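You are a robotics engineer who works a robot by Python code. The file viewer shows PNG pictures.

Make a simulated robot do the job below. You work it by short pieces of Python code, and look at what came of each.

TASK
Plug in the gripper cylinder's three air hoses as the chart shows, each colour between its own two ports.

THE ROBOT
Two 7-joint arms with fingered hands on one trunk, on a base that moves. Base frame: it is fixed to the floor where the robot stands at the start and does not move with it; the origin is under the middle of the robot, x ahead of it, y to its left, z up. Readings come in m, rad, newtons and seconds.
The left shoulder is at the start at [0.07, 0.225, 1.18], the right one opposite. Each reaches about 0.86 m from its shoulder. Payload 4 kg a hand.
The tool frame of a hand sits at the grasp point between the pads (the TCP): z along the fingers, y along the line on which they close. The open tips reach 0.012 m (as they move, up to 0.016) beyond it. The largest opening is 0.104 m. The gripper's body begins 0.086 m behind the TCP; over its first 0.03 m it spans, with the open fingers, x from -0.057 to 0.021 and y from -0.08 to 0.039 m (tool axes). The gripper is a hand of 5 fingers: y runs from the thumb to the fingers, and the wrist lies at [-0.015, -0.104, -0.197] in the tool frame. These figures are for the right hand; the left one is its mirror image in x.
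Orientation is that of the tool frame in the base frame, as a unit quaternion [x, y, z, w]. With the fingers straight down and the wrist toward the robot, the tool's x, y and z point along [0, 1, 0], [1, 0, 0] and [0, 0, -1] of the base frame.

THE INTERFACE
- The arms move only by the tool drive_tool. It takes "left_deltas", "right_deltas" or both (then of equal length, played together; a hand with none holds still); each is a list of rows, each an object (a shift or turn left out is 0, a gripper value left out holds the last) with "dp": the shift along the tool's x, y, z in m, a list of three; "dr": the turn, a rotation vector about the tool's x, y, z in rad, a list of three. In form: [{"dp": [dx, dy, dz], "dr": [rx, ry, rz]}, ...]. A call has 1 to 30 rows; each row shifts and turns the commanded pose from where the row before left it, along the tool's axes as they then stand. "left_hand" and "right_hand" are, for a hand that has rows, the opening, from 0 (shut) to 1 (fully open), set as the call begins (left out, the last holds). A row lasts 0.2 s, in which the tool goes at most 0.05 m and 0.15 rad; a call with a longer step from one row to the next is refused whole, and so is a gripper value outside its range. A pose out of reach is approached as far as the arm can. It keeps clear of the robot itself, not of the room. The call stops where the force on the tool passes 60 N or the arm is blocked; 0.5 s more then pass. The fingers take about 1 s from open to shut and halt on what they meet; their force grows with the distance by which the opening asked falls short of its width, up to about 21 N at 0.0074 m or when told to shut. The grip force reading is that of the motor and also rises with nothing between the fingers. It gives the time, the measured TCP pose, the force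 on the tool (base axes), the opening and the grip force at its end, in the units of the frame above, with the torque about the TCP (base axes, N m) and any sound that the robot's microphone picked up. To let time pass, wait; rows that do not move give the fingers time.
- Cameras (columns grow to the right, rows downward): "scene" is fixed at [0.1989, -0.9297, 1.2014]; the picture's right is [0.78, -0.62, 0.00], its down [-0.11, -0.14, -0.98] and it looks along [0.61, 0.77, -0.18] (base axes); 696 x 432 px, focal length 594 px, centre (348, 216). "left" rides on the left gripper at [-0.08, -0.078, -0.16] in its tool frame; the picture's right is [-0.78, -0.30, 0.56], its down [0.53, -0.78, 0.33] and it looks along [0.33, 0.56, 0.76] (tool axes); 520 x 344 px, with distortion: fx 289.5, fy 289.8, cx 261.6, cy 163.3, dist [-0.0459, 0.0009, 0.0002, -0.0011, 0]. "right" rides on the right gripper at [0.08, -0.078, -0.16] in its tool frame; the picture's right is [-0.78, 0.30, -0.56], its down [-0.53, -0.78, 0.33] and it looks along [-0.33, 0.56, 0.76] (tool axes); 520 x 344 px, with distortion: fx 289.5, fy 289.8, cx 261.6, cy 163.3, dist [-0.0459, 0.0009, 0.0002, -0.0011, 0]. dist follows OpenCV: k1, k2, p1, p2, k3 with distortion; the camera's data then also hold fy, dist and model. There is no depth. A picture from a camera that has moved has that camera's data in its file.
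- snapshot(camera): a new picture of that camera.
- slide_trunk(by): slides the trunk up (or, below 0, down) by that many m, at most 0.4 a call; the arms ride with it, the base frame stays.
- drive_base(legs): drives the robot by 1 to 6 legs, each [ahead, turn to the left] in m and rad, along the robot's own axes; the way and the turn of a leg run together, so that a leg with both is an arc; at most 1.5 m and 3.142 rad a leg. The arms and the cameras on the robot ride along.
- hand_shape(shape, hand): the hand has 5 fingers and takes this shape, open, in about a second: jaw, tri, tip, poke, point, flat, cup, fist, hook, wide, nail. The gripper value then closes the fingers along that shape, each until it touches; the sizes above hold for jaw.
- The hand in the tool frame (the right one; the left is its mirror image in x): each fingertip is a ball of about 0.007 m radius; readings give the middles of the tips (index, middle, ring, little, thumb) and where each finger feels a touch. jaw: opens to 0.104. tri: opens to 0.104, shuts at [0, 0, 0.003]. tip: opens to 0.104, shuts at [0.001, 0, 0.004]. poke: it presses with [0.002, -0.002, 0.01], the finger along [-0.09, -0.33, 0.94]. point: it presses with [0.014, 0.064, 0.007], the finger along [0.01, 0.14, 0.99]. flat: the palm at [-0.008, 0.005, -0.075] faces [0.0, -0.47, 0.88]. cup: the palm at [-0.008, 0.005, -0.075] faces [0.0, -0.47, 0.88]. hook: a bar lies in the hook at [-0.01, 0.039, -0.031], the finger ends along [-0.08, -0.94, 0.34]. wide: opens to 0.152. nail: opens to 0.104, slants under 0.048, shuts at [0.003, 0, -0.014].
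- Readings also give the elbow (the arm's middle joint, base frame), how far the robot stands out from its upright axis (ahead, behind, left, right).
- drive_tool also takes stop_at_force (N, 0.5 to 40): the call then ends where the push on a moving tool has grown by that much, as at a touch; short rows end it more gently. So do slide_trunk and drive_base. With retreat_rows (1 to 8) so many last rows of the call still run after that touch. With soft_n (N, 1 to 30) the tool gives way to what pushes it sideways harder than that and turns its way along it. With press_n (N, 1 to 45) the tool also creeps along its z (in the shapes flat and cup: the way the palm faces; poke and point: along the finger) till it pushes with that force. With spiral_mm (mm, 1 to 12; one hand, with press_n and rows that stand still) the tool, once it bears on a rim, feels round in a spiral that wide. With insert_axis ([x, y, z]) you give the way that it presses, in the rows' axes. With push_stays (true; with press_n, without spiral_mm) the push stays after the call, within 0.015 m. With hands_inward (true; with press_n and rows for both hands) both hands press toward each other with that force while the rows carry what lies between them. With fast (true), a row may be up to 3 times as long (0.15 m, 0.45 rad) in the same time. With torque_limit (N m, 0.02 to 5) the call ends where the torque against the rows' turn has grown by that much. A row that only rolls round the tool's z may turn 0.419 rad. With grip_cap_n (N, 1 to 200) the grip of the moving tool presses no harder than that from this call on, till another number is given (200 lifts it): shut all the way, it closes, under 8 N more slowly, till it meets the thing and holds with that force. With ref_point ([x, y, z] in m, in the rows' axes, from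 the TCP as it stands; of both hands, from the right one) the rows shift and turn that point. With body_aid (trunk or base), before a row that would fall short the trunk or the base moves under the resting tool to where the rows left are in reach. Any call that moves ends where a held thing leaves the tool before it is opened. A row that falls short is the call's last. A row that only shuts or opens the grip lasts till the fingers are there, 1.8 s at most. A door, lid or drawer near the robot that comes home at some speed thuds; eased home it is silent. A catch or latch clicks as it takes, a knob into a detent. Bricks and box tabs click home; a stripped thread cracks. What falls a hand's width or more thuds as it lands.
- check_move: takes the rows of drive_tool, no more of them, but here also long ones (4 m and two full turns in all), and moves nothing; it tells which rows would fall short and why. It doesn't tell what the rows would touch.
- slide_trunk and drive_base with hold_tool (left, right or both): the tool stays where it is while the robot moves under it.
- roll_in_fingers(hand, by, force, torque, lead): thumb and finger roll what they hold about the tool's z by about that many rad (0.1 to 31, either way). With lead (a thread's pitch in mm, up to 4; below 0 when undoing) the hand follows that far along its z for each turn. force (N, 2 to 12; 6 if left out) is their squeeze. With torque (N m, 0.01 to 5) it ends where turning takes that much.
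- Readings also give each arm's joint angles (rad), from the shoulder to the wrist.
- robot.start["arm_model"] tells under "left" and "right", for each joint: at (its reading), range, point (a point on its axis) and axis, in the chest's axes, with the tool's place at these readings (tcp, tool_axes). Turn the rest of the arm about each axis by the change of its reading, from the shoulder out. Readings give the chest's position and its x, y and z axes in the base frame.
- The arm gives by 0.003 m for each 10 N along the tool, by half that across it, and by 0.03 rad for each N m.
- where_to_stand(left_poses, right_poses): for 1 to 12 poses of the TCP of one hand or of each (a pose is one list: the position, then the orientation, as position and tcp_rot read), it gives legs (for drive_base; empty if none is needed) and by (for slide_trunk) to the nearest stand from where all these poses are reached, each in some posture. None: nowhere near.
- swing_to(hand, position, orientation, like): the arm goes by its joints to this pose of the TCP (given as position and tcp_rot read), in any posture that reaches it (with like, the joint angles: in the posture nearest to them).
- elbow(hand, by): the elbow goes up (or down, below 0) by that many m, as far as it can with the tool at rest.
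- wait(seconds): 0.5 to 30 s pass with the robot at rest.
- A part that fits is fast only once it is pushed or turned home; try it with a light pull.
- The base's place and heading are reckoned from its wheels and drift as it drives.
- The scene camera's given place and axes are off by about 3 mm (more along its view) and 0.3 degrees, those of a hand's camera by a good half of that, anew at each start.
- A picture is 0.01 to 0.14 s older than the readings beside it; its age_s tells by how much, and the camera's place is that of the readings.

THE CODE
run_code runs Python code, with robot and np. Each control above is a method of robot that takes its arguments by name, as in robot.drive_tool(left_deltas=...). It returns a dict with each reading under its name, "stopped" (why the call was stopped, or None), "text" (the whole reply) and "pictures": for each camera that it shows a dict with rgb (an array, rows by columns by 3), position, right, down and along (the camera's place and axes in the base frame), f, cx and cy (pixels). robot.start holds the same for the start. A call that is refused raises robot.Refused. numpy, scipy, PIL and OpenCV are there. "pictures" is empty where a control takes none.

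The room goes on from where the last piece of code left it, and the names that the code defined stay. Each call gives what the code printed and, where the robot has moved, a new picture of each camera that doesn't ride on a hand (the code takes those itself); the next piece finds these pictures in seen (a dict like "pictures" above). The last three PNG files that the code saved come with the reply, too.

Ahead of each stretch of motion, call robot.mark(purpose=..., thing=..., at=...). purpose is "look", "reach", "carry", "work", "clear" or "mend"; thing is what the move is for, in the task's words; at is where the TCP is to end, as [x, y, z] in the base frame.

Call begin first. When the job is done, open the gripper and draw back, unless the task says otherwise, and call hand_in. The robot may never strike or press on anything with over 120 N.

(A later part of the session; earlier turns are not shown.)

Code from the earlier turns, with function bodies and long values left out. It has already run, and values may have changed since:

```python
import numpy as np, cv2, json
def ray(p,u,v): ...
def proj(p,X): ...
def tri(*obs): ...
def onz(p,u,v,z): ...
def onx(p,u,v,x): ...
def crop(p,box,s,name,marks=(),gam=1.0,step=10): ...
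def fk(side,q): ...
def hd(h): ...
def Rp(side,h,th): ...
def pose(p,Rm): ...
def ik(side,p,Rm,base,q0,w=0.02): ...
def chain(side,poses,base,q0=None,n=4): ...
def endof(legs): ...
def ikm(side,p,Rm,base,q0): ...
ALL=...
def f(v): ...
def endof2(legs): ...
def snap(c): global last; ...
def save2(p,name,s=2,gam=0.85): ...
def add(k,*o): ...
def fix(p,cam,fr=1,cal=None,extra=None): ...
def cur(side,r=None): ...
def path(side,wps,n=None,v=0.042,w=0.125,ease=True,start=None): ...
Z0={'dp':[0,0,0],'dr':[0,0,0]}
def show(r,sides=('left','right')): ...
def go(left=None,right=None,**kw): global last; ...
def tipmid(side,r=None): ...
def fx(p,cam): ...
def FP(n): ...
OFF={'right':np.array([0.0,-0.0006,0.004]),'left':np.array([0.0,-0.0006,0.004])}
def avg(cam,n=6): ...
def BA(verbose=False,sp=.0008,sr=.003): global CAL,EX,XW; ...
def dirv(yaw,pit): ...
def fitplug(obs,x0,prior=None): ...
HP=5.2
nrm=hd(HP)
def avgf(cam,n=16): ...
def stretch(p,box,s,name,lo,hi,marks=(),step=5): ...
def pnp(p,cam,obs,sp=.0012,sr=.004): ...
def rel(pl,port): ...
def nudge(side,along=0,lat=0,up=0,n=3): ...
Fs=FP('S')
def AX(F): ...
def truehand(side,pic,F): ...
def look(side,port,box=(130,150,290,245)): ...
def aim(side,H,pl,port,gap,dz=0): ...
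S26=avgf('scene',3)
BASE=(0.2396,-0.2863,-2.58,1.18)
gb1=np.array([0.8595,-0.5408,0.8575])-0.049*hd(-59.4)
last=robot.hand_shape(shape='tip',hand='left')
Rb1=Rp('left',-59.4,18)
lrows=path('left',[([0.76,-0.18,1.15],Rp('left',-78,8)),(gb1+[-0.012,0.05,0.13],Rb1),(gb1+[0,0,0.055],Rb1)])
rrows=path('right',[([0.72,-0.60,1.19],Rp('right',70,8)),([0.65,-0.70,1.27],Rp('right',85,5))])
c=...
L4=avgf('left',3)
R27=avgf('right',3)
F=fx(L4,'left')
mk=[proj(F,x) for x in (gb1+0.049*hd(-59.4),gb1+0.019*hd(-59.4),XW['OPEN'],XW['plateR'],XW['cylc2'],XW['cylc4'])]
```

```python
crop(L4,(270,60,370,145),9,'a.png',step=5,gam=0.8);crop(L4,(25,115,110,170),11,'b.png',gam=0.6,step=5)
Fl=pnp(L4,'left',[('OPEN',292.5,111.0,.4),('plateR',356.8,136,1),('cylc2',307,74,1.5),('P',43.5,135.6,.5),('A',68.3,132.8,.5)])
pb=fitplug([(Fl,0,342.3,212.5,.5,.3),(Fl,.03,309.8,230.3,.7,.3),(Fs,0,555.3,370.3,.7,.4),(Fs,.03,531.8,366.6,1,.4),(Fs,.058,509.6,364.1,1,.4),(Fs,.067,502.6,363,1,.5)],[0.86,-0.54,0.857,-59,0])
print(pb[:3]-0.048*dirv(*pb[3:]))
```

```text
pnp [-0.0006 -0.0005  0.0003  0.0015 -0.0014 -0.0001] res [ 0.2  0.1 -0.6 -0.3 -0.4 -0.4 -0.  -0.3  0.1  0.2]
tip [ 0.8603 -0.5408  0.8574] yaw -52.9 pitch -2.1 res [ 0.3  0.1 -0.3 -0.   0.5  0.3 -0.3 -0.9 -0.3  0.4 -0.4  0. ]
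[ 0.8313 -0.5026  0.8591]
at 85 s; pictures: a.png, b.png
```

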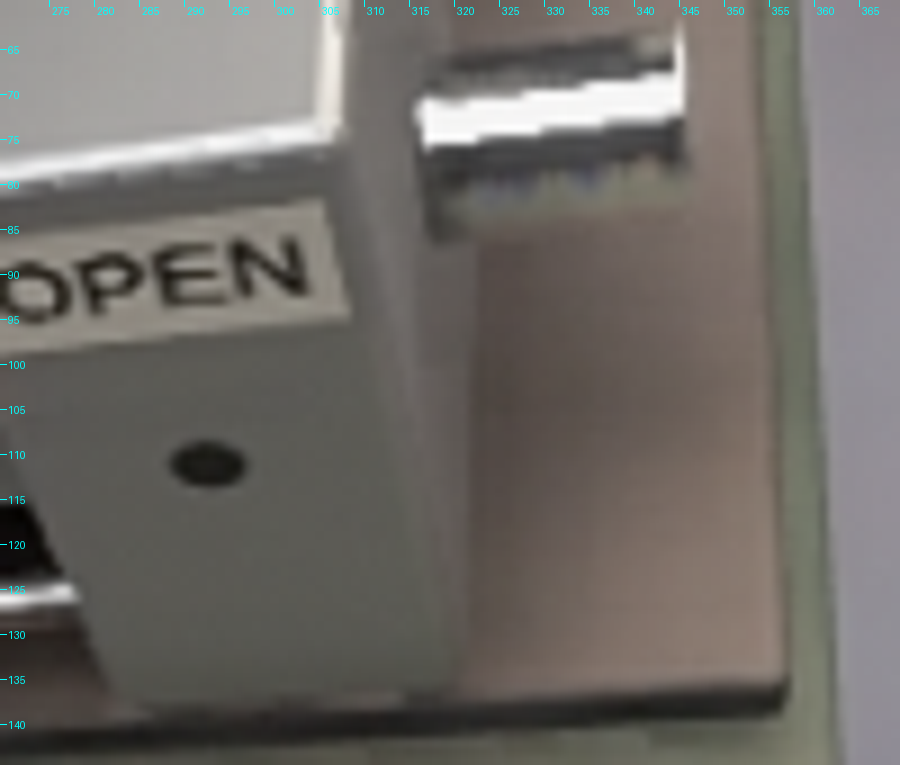

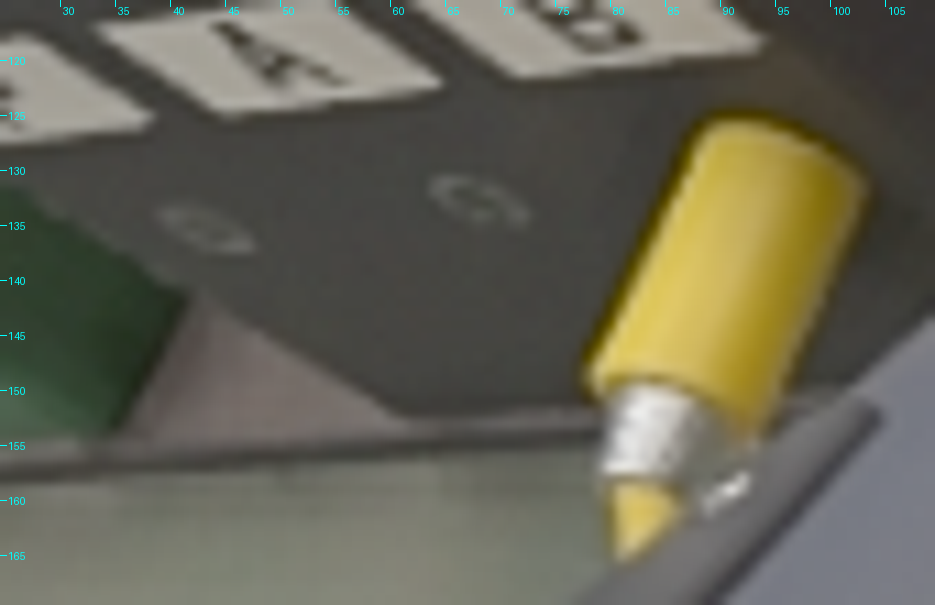

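```python
OFF['left']=np.array([-0.001,-0.0007,0.003])
H=truehand('left',L4,Fl);g=pb[:3]-0.0485*dirv(*pb[3:]);Rb1=Rp('left',pb[3]-1,17);t=g-Rb1@OFF['left'];print(t)
rows=path('left',[(t+[0,0,0.025],Rb1),(t+[0,0,0.006],Rb1)],v=0.018,start=H)
c=robot.check_move(left_deltas=rows+path('left',[(t+[0,0,-0.002],Rb1)],start=(t+[0,0,0.006],Rb1),n=1,ease=False));print(c['text'][:300])
if c['text'].startswith('every'):
    go(left=rows)
    go(left=nudge('left',0,0,-10,5),stop_at_force=3.5)
    L5=avgf('left',2);crop(L5,(215,160,355,260),8,'a.png',step=5);S28=avgf('scene',2);crop(S28,(470,320,570,405),10,'b.png',gam=0.7)
```

```text
[ 0.8305 -0.5003  0.8617]
left hand would fall short: row 4, 5, 6 (row 4: the arm would meet the robot's body; short by 0.005 m and 0.0 rad; the last pose is in reach with the trunk moved by -0.05 m; with body_aid the robot looks for a place from which the rows are in reach)
left fingertips at the last pose, as now bent (bas
at 85 s; pictures: scene
```

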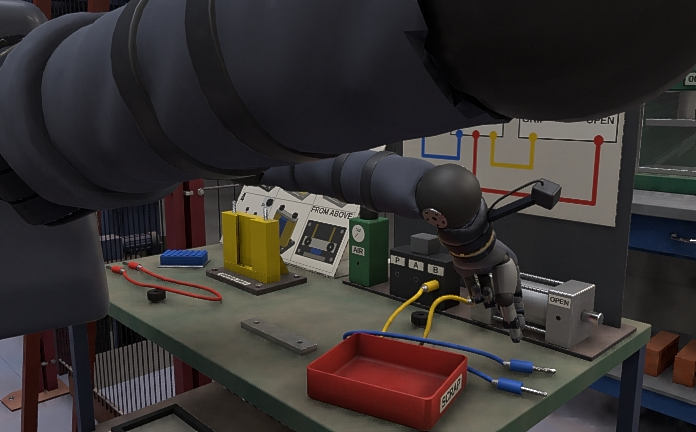

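```python
rows=path('left',[(t+[0,0,0.052],Rb1)],v=0.018,w=0.06,start=H)
c=robot.check_move(left_deltas=rows);print(c['text'][:300])
if c['text'].startswith('every'):
    go(left=rows)
    last=robot.slide_trunk(by=-0.044);show(last)
    print(robot.check_move(left_deltas=nudge('left',0,0,-12,5))['text'][:300])
    L5=avgf('left',2);crop(L5,(215,160,355,260),8,'a.png',step=5);S28=avgf('scene',2);crop(S28,(470,320,570,405),10,'b.png',gam=0.7)
```

```text
every row is in reach
left fingertips at the last pose, as now bent (base frame): [[0.848, -0.49, 0.91], [0.814, -0.485, 0.958], [0.801, -0.473, 0.96], [0.792, -0.463, 0.963], [0.813, -0.515, 0.912]]
t 86.5 stopped None
left p [0.8293, -0.5017, 0.9148] F [0.6, -0.3, -0.7] T [-0.01, -0.02, 0.0] open 0.0276 grip 0.0 
  q [1.398, -0.344, -1.623, 0.944, -2.409, 1.515, -1.014] tips [-0.0001, 0.0212, 0.0044] [0.0, -0.0222, 0.0028]
  >> left joints allow a turn about the tool's z of: [1.92, 0.0]
t 87.7 stopped None
left p [0.8292, -0.5012, 0.8706] F [-0.6, -0.2, -0.3] T [-0.01, 0.01, 0.0] open 0.0276 grip 0.1 
  q [1.4, -0.347, -1.616, 0.934, -2.405, 1.52, -1.028] tips [-0.0001, 0.0212, 0.0044] [0.0, -0.0222, 0.0028]
right p [0.6505, -0.7001, 1.2258] F [1.3, 0.0, -0.4] T [-0.02, -0.01, 0.02] open 0.0299 grip 0.0 
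  q [2.128, 1.33, -1.232, 1.798, -1.496, 1.801, -2.578] tips [0.0007, 0.0212, 0.0035] [0.0008, -0.022, 0.0028]
every row is in reach
left fingertips at the last pose, as now bent (base frame): [[0.847, -0.49, 0.854], [0.814, -0.484, 0.901], [0.8, -0.473, 0.903], [0.792, -0.462, 0.906], [0.812, -0.515, 0.855]]
at 88 s; pictures: scene, a.png, b.png
```

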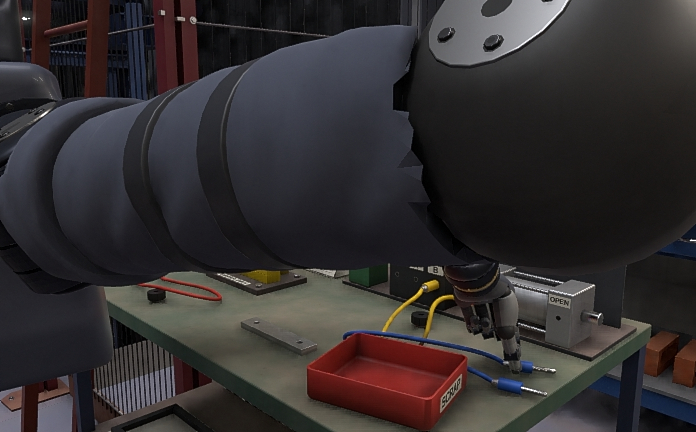

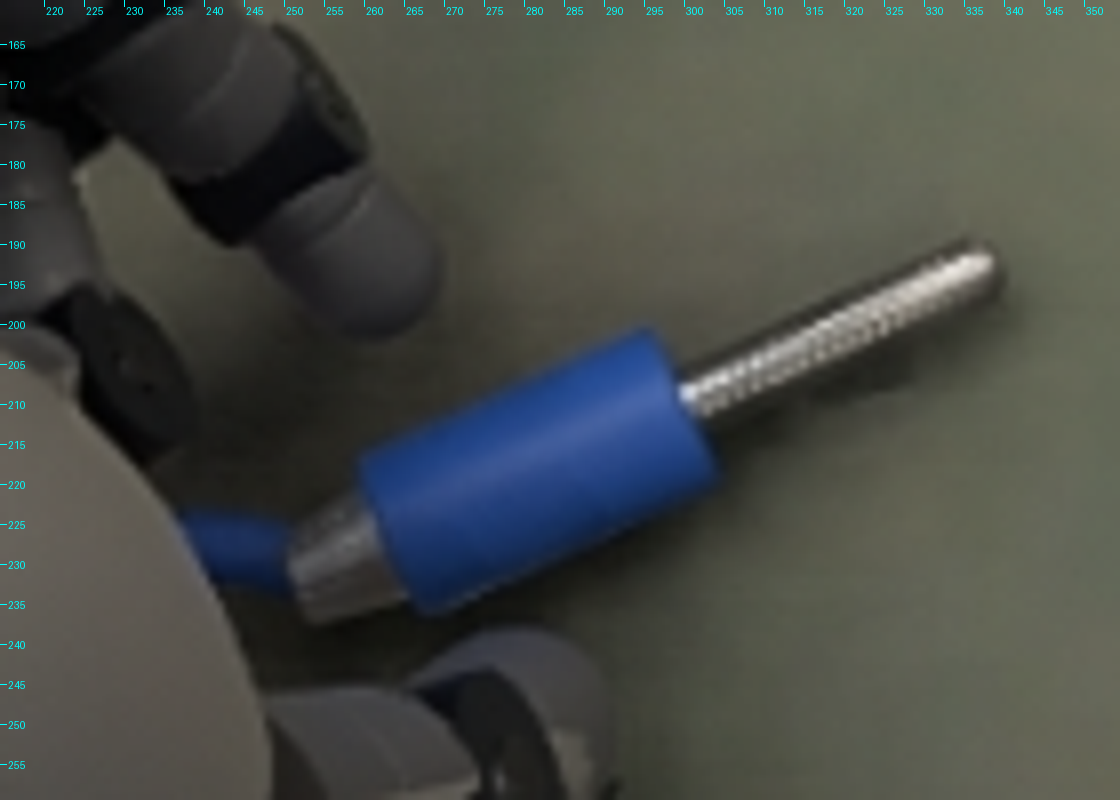

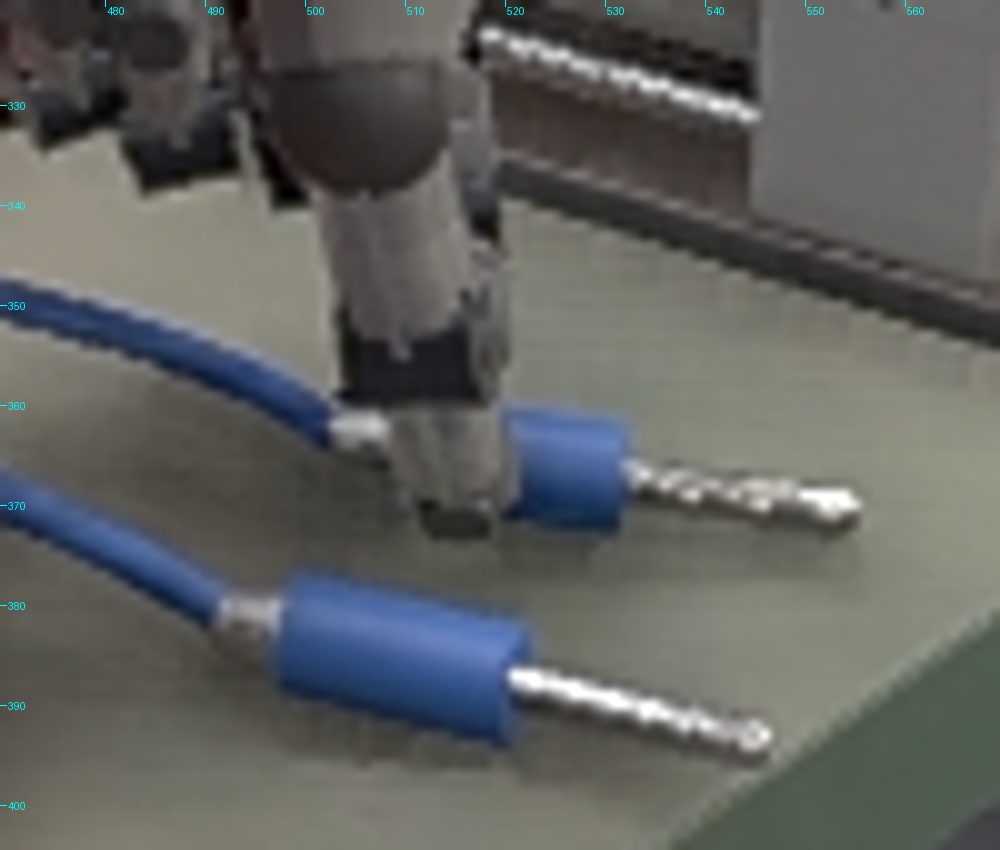

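```python
go(left=nudge('left',0,0,-13,6),stop_at_force=4)
go(left=[Z0],left_hand=0.0,grip_cap_n=12)
L5=avgf('left',2);crop(L5,(215,160,355,260),8,'a.png',step=5);S28=avgf('scene',2);crop(S28,(470,320,570,405),10,'b.png',gam=0.7)
```

```text
t 89.4 stopped stopped in row 6 (left hand): the force on the tool changed by as much as was asked; the commanded pose now lies on the row's line, as far along as the tool got
left p [0.8312, -0.5018, 0.8621] F [-0.5, 0.1, 0.9] T [0.02, -0.01, 0.02] open 0.0276 grip 0.0 
  q [1.388, -0.353, -1.628, 0.92, -2.409, 1.504, -1.025] tips [-0.0001, 0.0212, 0.0044] [-0.0005, -0.0232, 0.0029]
  >> left_touch: [[0.0056, 0.0211, 0.0114], -, -, -, -]
  >> left joints allow a turn about the tool's z of: [1.92, 0.0]
  >> stopped in row 6 (left hand): the force on the tool changed by as much as was asked; the commanded pose now lies on the row's line, as far along as the tool got
t 90.1 stopped None
left p [0.8309, -0.5019, 0.8622] F [0.1, -0.8, 1.2] T [-0.01, 0.01, -0.01] open 0.0103 grip 1.6 
  q [1.389, -0.353, -1.628, 0.922, -2.409, 1.506, -1.025] tips [-0.0015, 0.0118, 0.0043] [0.0, -0.0157, 0.0032]
  >> left_mean force: [0.25, 0.02, 1.58]
  >> left_touch: [[0.0017, 0.0105, 0.0071], -, -, -, [0.003, -0.0143, 0.0082]]
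  >> right_mean force: [0.15, 0.08, -0.04]
  >> left joints allow a turn about the tool's z of: [1.92, 0.0]
at 90 s; pictures: scene, a.png, b.png
```

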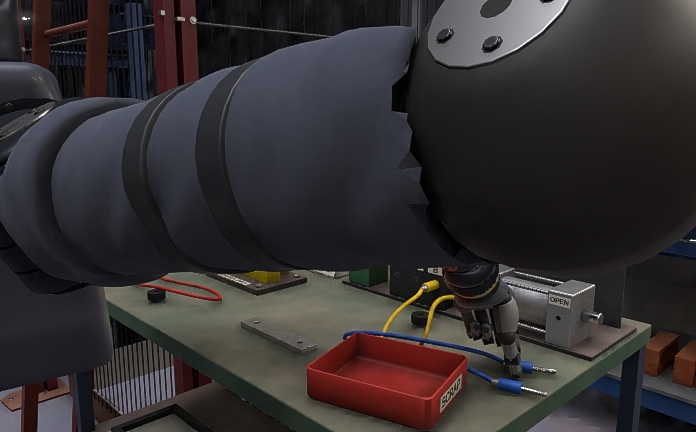

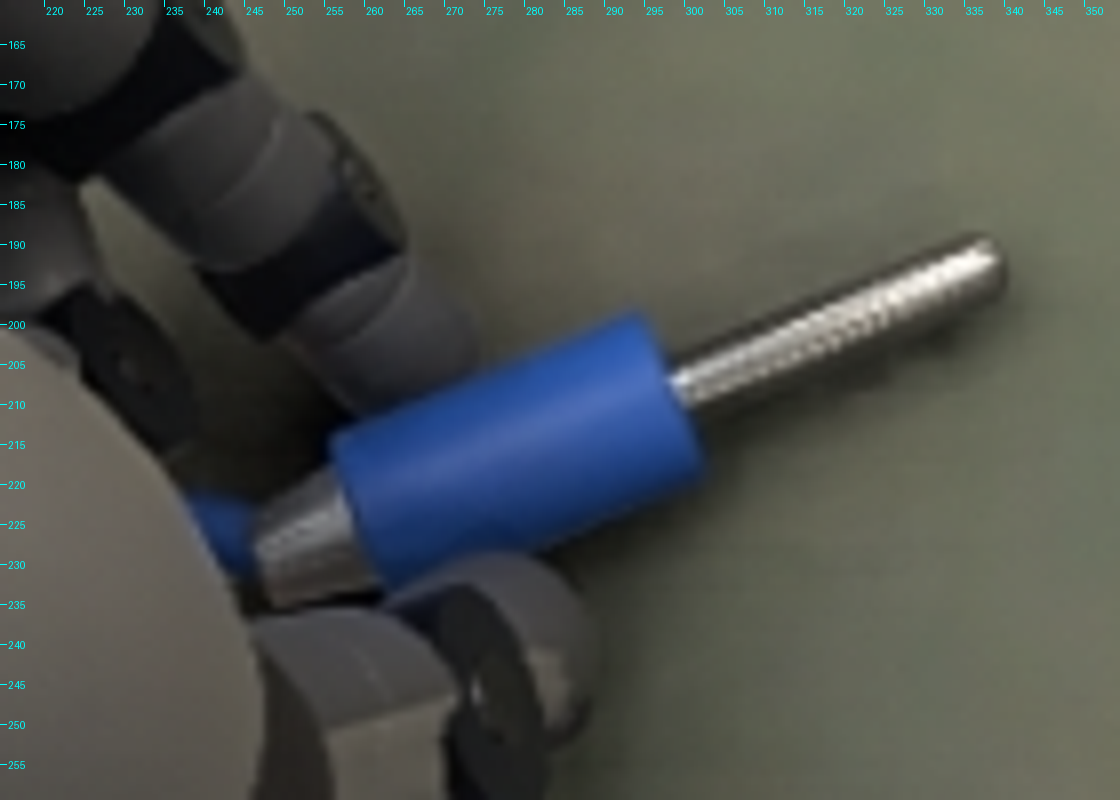

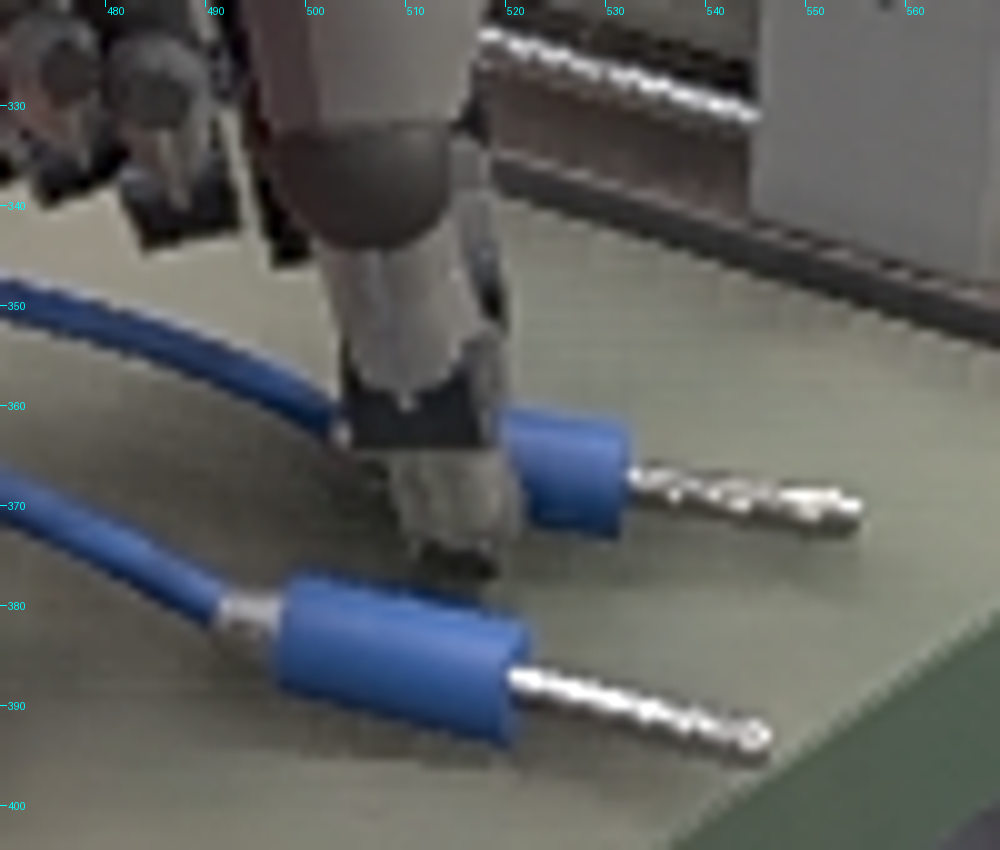

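```python
go(left=[Z0]*4,left_hand=0.0)
L5=avgf('left',2);crop(L5,(215,160,355,260),8,'a.png',step=5)
```

```text
t 91.4 stopped None
left p [0.8312, -0.5018, 0.8619] F [0.5, -0.2, 0.4] T [-0.01, 0.01, 0.01] open 0.0095 grip 5.7 
  q [1.388, -0.353, -1.628, 0.92, -2.41, 1.504, -1.025] tips [-0.0011, 0.0113, 0.0041] [-0.0002, -0.0146, 0.0032]
  >> left_mean force: [-0.02, -0.15, 0.81]
  >> left_touch: [[-0.0008, 0.0062, 0.0046], -, -, -, [0.0003, -0.0092, 0.0029]]
  >> right_mean force: [0.17, -0.01, -0.19]
  >> left joints allow a turn about the tool's z of: [1.92, 0.0]
at 91 s; pictures: scene, a.png
```

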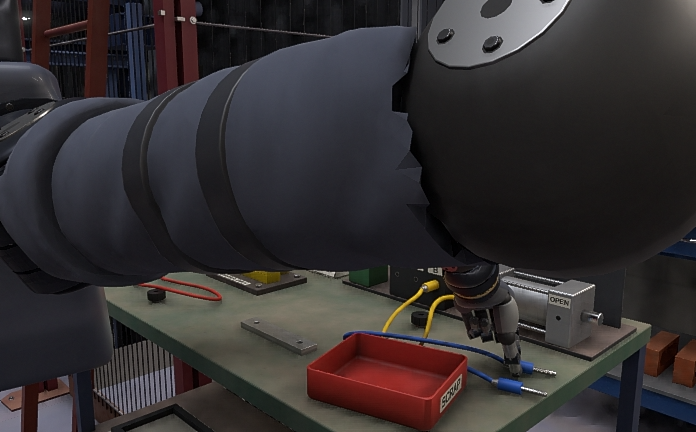

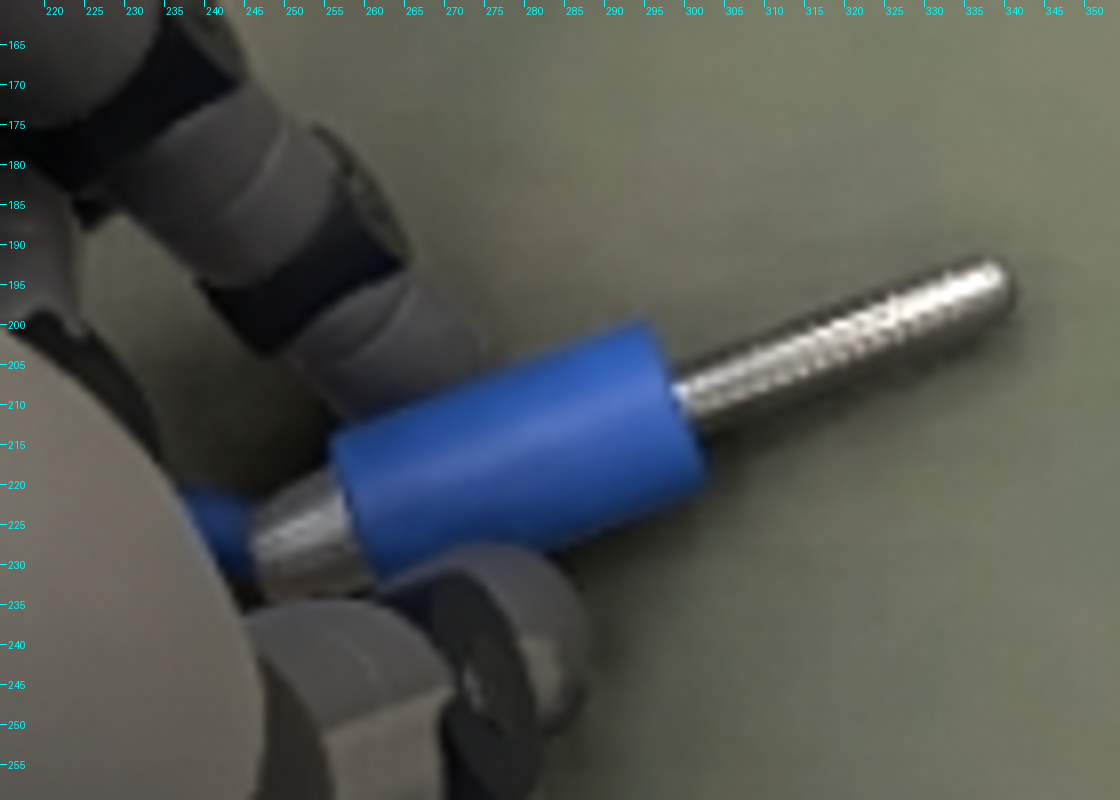

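```python
robot.mark(purpose='carry',thing='blue hose plug to AIR',at=list(map(float,XW['AIR']-nrm*0.05)))
go(left=nudge('left',0,0,4,2)+[Z0]*2,left_hand=0.0,grip_cap_n=13)
L5=avgf('left',2);crop(L5,(215,160,355,260),8,'a.png',step=5)
```

```text
t 92.3 stopped None
left p [0.8298, -0.5008, 0.8654] F [0.3, 0.0, -0.8] T [0.01, 0.0, -0.02] open 0.0094 grip 6.0 
  q [1.395, -0.351, -1.625, 0.927, -2.405, 1.511, -1.025] tips [-0.0011, 0.0113, 0.0041] [-0.0002, -0.0146, 0.0032]
  >> left_mean force: [0.1, 0.07, -0.19]
  >> left_touch: [[-0.0008, 0.006, 0.0041], -, -, -, [-0.0003, -0.0089, 0.0023]]
  >> right_mean force: [-0.32, -0.13, 0.36]
  >> left joints allow a turn about the tool's z of: [1.745, 0.0]
at 92 s; pictures: scene, a.png
```

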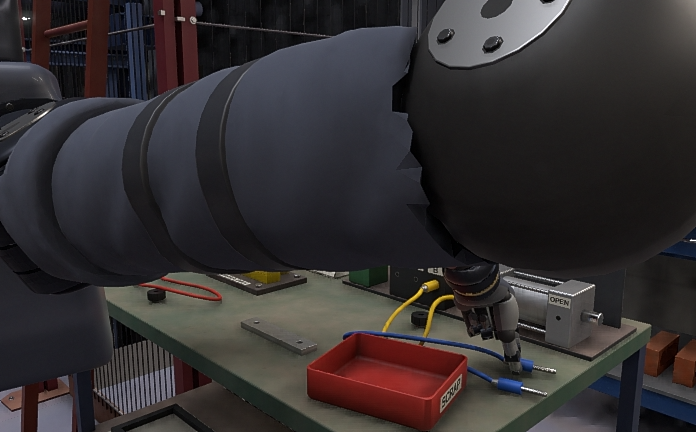

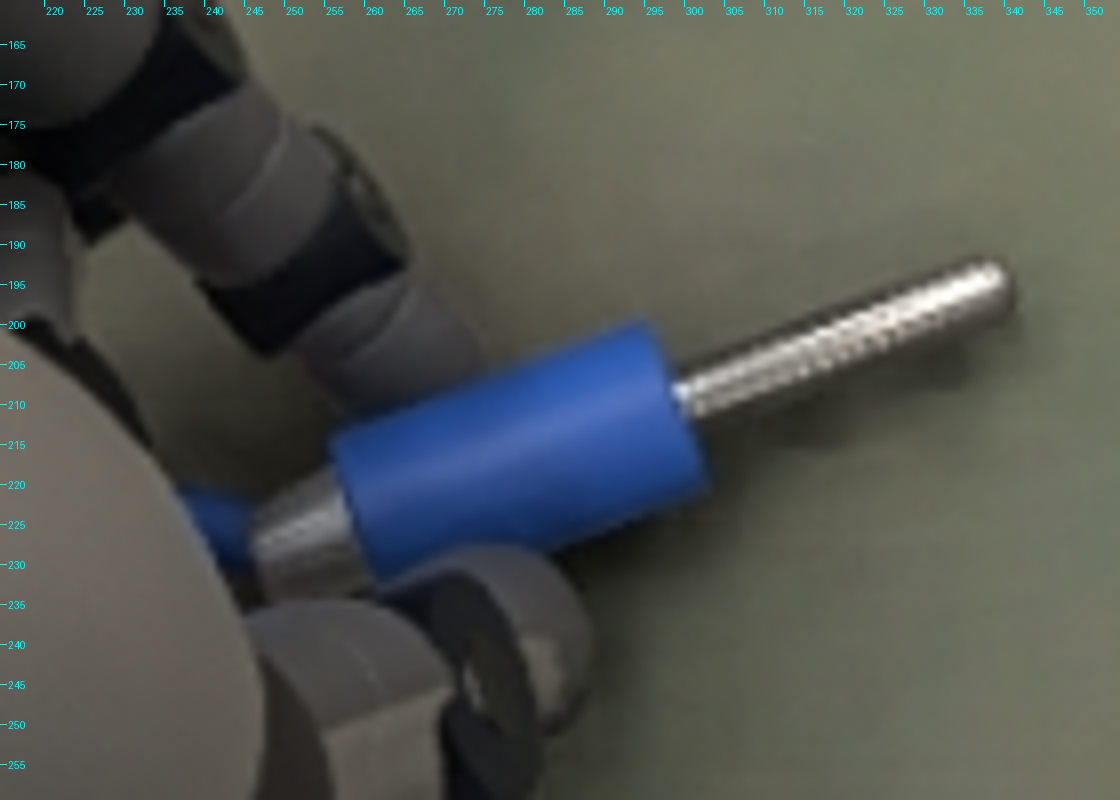

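```python
go(left=[Z0]*3,left_hand=0.04,grip_cap_n=13)
L5=avgf('left',2);crop(L5,(215,160,355,260),8,'a.png',step=5)
```

```text
t 93.1 stopped None
left p [0.8297, -0.5009, 0.8653] F [-0.6, -0.3, 0.2] T [0.02, -0.02, -0.01] open 0.0094 grip 5.9 
  q [1.395, -0.351, -1.625, 0.927, -2.407, 1.511, -1.025] tips [-0.0011, 0.0113, 0.0041] [-0.0002, -0.0146, 0.0032]
  >> left_mean force: [-0.2, -0.18, -0.43]
  >> left_touch: [[-0.0009, 0.0056, 0.0039], -, -, -, [0.0004, -0.0094, 0.0018]]
  >> right_mean force: [-0.18, -0.08, 0.25]
  >> left joints allow a turn about the tool's z of: [1.745, 0.0]
at 93 s; pictures: scene, a.png
```

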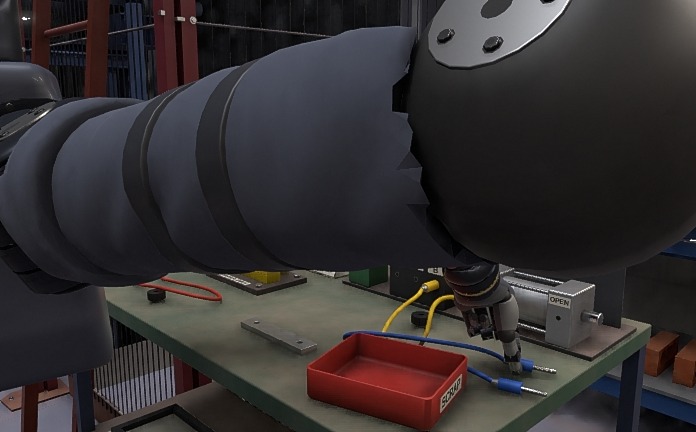

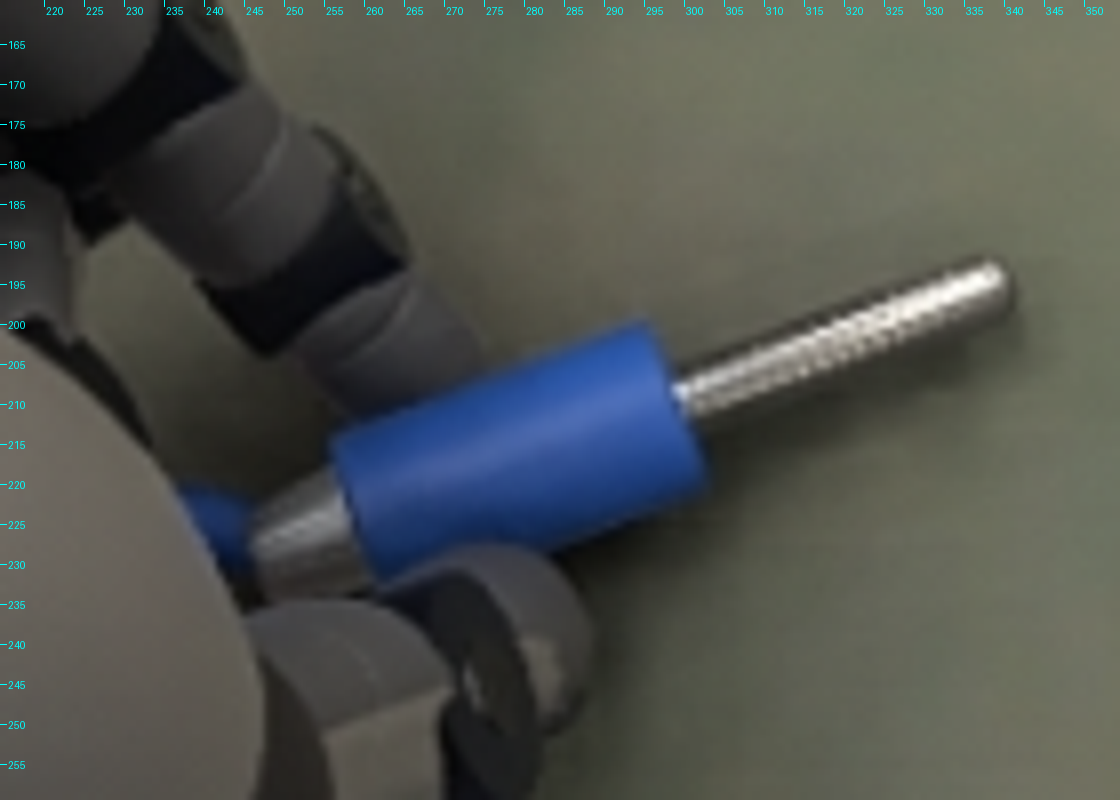

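```python
robot.mark(purpose='mend',thing='blue hose plug',at=[0.831,-0.502,0.863])
go(left=nudge('left',0,0,-3.0,2))
go(left=[Z0]*2,left_hand=0.21)
go(left=[Z0]*5,left_hand=0.0,grip_cap_n=12)
L5=avgf('left',2);crop(L5,(215,160,355,260),8,'a.png',step=5)
```

```text
t 93.8 stopped None
left p [0.831, -0.5019, 0.8622] F [-0.5, 0.6, -0.4] T [-0.01, -0.02, 0.03] open 0.0094 grip 5.6 
  q [1.389, -0.354, -1.63, 0.918, -2.409, 1.504, -1.025] tips [-0.0011, 0.0113, 0.0041] [-0.0002, -0.0146, 0.0032]
  >> left_touch: [[-0.0005, 0.0059, 0.0038], -, -, -, [-0.0001, -0.0082, 0.0016]]
  >> left joints allow a turn about the tool's z of: [1.92, 0.0]
t 95.5 stopped None
left p [0.8309, -0.5019, 0.8624] F [-0.3, -0.1, -0.8] T [0.0, -0.04, 0.0] open 0.0206 grip 0.1 
  q [1.389, -0.354, -1.63, 0.92, -2.409, 1.504, -1.023] tips [0.0, 0.0174, 0.0043] [-0.0001, -0.019, 0.003]
  >> left_mean force: [0.05, 0.02, -0.08]
  >> right_mean force: [-0.06, 0.13, 0.25]
  >> left joints allow a turn about the tool's z of: [1.92, 0.0]
t 97.3 stopped None
left p [0.8299, -0.5001, 0.8618] F [0.4, -0.1, -0.2] T [-0.01, 0.03, -0.01] open 0.0094 grip 11.6 
  q [1.389, -0.353, -1.63, 0.925, -2.409, 1.506, -1.021] tips [-0.0007, 0.0106, 0.004] [-0.0002, -0.0138, 0.0044]
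  >> left_mean force: [0.07, 0.07, 0.19]
  >> left_touch: [[-0.0005, 0.0062, 0.0037], -, -, -, [0.0, -0.0093, 0.003]]
  >> right_mean force: [-0.09, -0.13, -0.04]
  >> left joints allow a turn about the tool's z of: [1.92, 0.0]
at 97 s; pictures: scene, a.png
```

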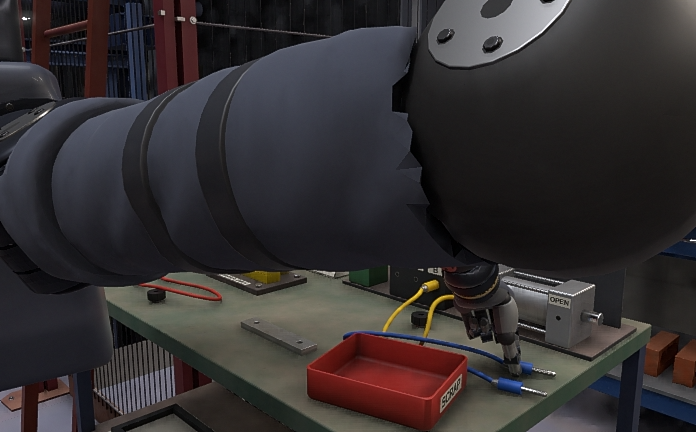

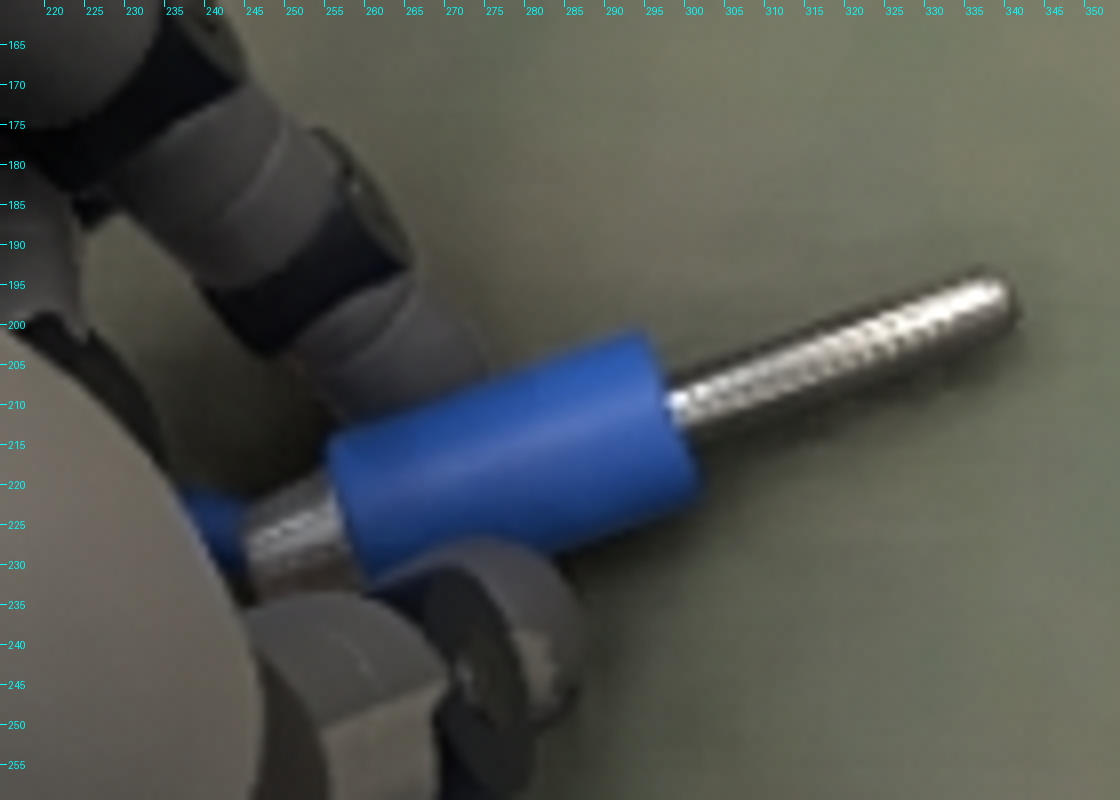

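```python
robot.mark(purpose='carry',thing='blue hose plug to AIR',at=list(map(float,XW['AIR']-nrm*0.05)))
p,Rm=cur('left');Rins=Rp('left',HP+2.5,19)
pre=XW['AIR']-nrm*(0.049+0.02)-Rins@OFF['left']+[0,0,0.001]
lrows=path('left',[(p+[-0.002,0.012,0.045],Rp('left',-53,20)),([0.825,-0.41,1.0],Rp('left',-35,28)),([0.82,-0.30,1.035],Rp('left',-8,32)),([0.815,-0.19,0.99],Rp('left',8,28)),(pre+[-0.003,-0.015,0.02],Rp('left',8,21)),(pre,Rins)],v=0.028,w=0.1)
pr,Rr=cur('right');rrows=path('right',[(pr+[0,0,0.07],Rr)],v=0.02)
print(len(lrows));c=robot.check_move(left_deltas=lrows,right_deltas=rrows+[Z0]*(len(lrows)-len(rrows)));print(c['text'][:300])
if c['text'].startswith('every'):
    go(left=lrows,right=rrows)
    L6,S29=look('left','AIR',(240,150,400,245))
```

```text
22
every row is in reach
left fingertips at the last pose, as now bent (base frame): [[0.821, -0.097, 0.901], [0.795, -0.113, 0.954], [0.777, -0.119, 0.956], [0.764, -0.122, 0.957], [0.823, -0.121, 0.901]]
right fingertips at the last pose, as now bent (base frame): [[0.673, -0.702, 1.293], [0.646, -0.
t 102.2 stopped None
left p [0.82, -0.1078, 0.904] F [-0.2, 0.0, -0.3] T [-0.07, -0.03, 0.04] open 0.0093 grip 12.4 
  q [1.878, 0.37, -2.157, 1.641, -1.714, 1.677, -0.075] tips [-0.0007, 0.0106, 0.004] [-0.0009, -0.0138, 0.0034]
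right p [0.6502, -0.6992, 1.296] F [-0.6, -0.2, 0.4] T [0.03, 0.02, 0.0] open 0.0299 grip 0.1 
  q [2.248, 1.169, -1.206, 1.581, -1.511, 1.946, -2.621] tips [0.0007, 0.0212, 0.0035] [0.0008, -0.022, 0.0028]
  >> left_touch: [[-0.0007, 0.0053, 0.0047], -, -, -, [-0.0011, -0.0092, 0.0033]]
  >> left joints allow a turn about the tool's z of: [2.443, -3.316]
  >> right joints allow a turn about the tool's z of: [1.396, -0.349]
{'AIR': array([372.6, 177.1]), 'P': array([462.8, 343.7]), 'A': array([516.3, 448.8]), 'B': array([570.8, 567.5]), 'GRIP': array([1068.7, 1476.8]), 'OPEN': array([-20354.8, -38622.5])}
at 103 s; pictures: scene, a.png, b.png, c.png
```

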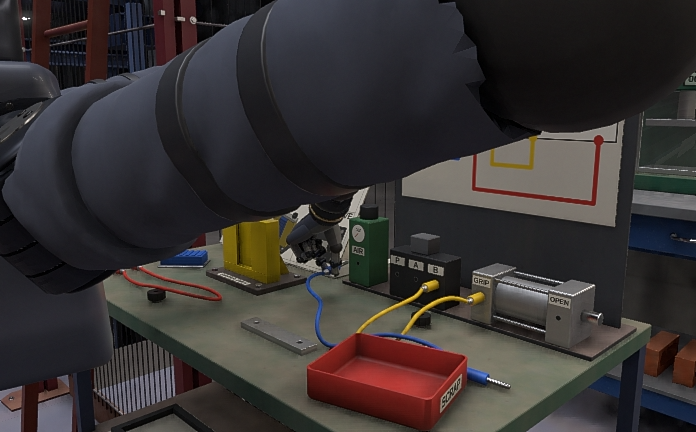

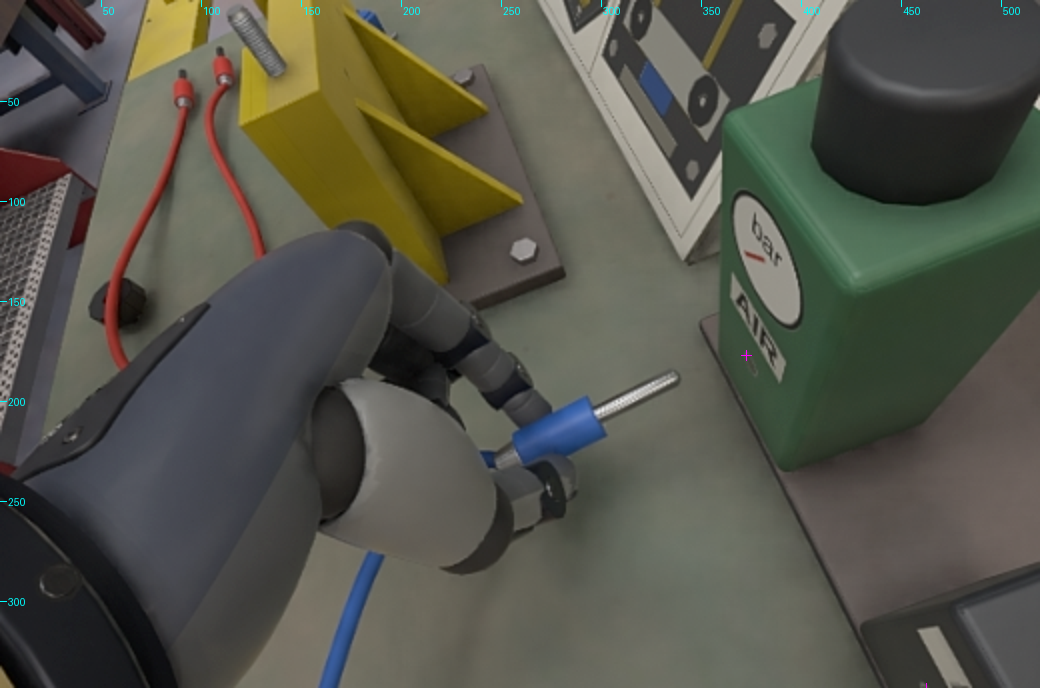

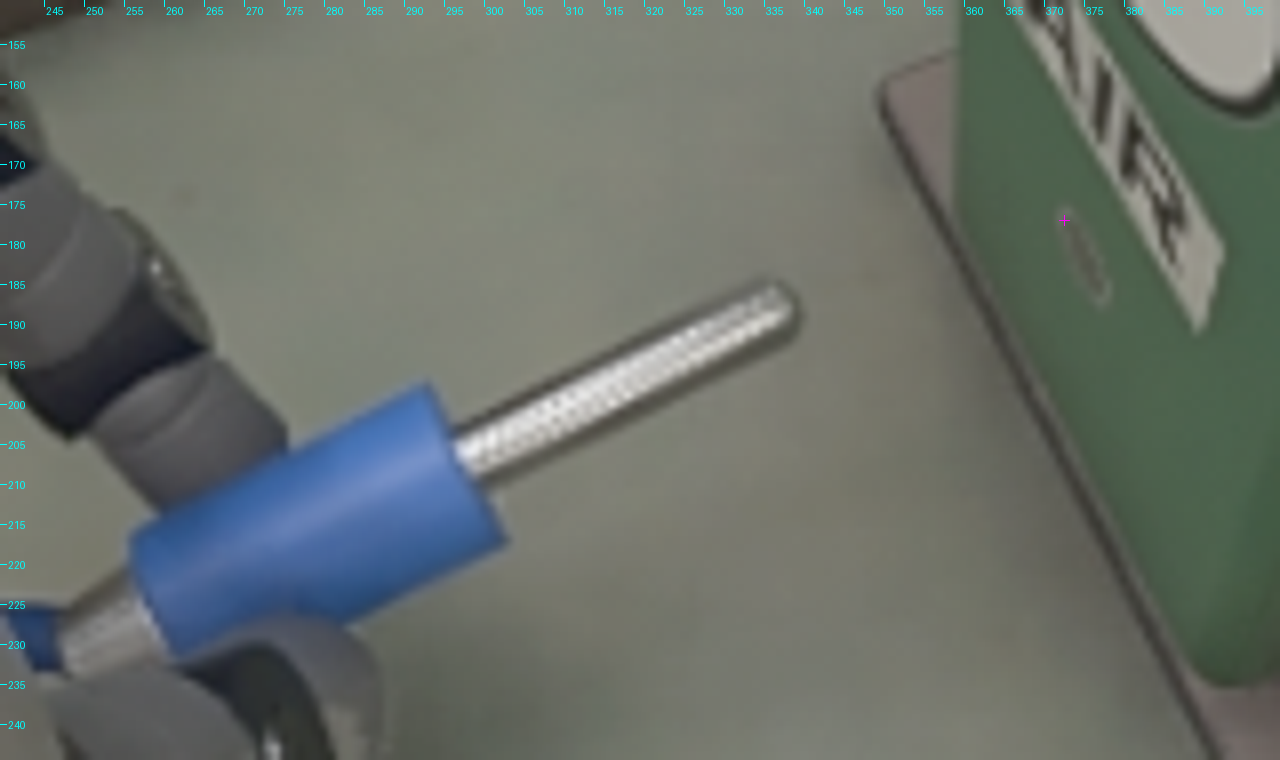

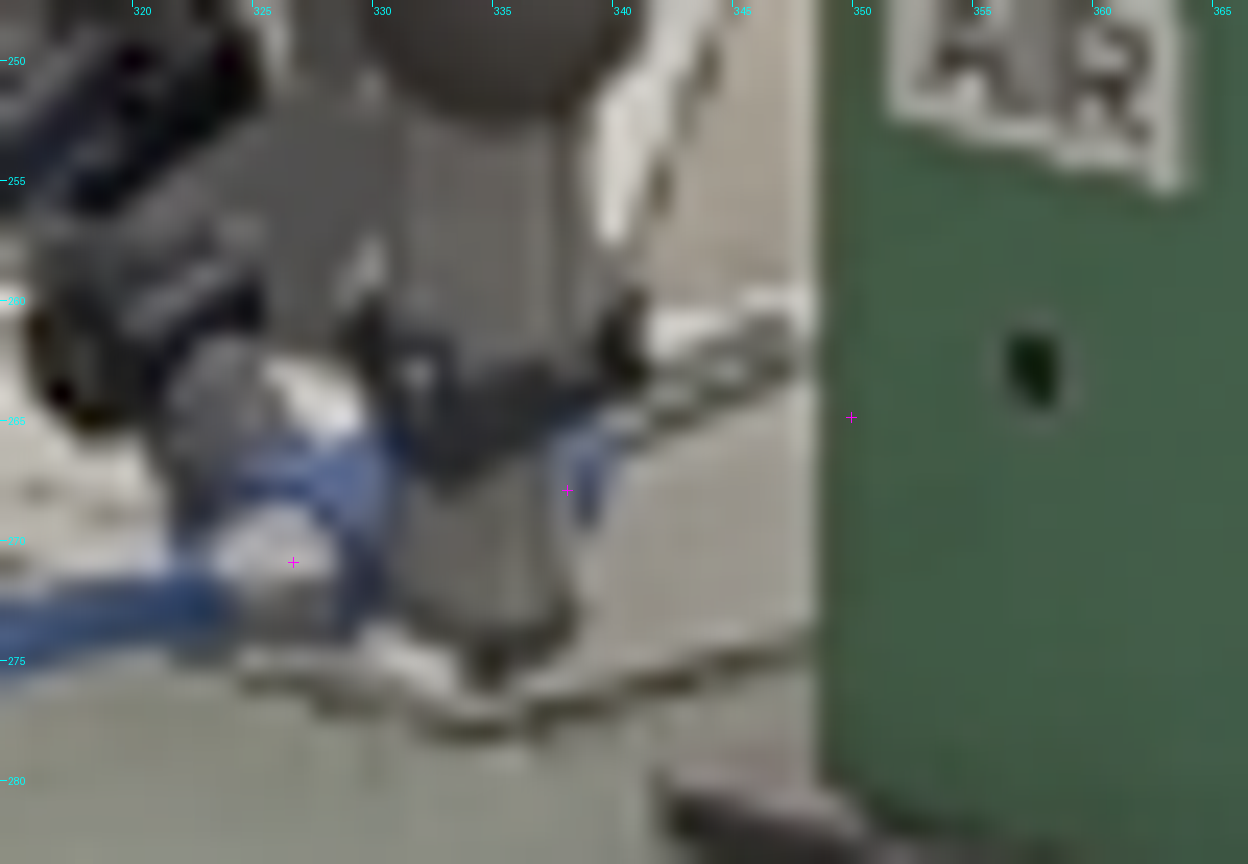

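```python
crop(L6,(30,10,130,175),6,'a.png',step=10);crop(L6,(240,105,380,185),8,'b.png',step=5)
Fl=pnp(L6,'left',[('AIR',374.9,181.3,.3),('platecorner',349.8,160.8,.8),('jawbolt',261.7,124.7,.6),('r2tip',90.8,35,1.5),('r1tip',109.3,23.5,1.5)],sp=.002)
pl=fitplug([(Fl,0,339.3,186.9,.5,.3),(Fl,.03,297.7,207.2,.7,.3),(Fl,.058,258.5,225.5,1,.6),(Fs,0,348,261.5,.8,.3),(Fs,.02,341.5,264.6,3,.3),(Fs,.058,327.3,270,1,.4)],[0.87,-0.1,0.905,8,5]);rel(pl,'AIR')
```

```text
pnp [-0.0006 -0.0024  0.0013  0.0001 -0.0018 -0.0016] res [-0.2 -0.5  0.2  1.2  0.5  0.1 -0.4 -0.2 -0.4  0.3]
tip [ 0.8699 -0.1002  0.9064] yaw 9.5 pitch 4.1 res [ 0.4 -0.2 -0.6  0.4  0.4 -0.6 -0.1 -0.7 -0.2  0.9 -1.   0. ]
tip rel: along -23.0 lat 2.1 up 6.2 mm; yaw err 4.3 pitch 4.1
at 103 s; pictures: a.png, b.png
```

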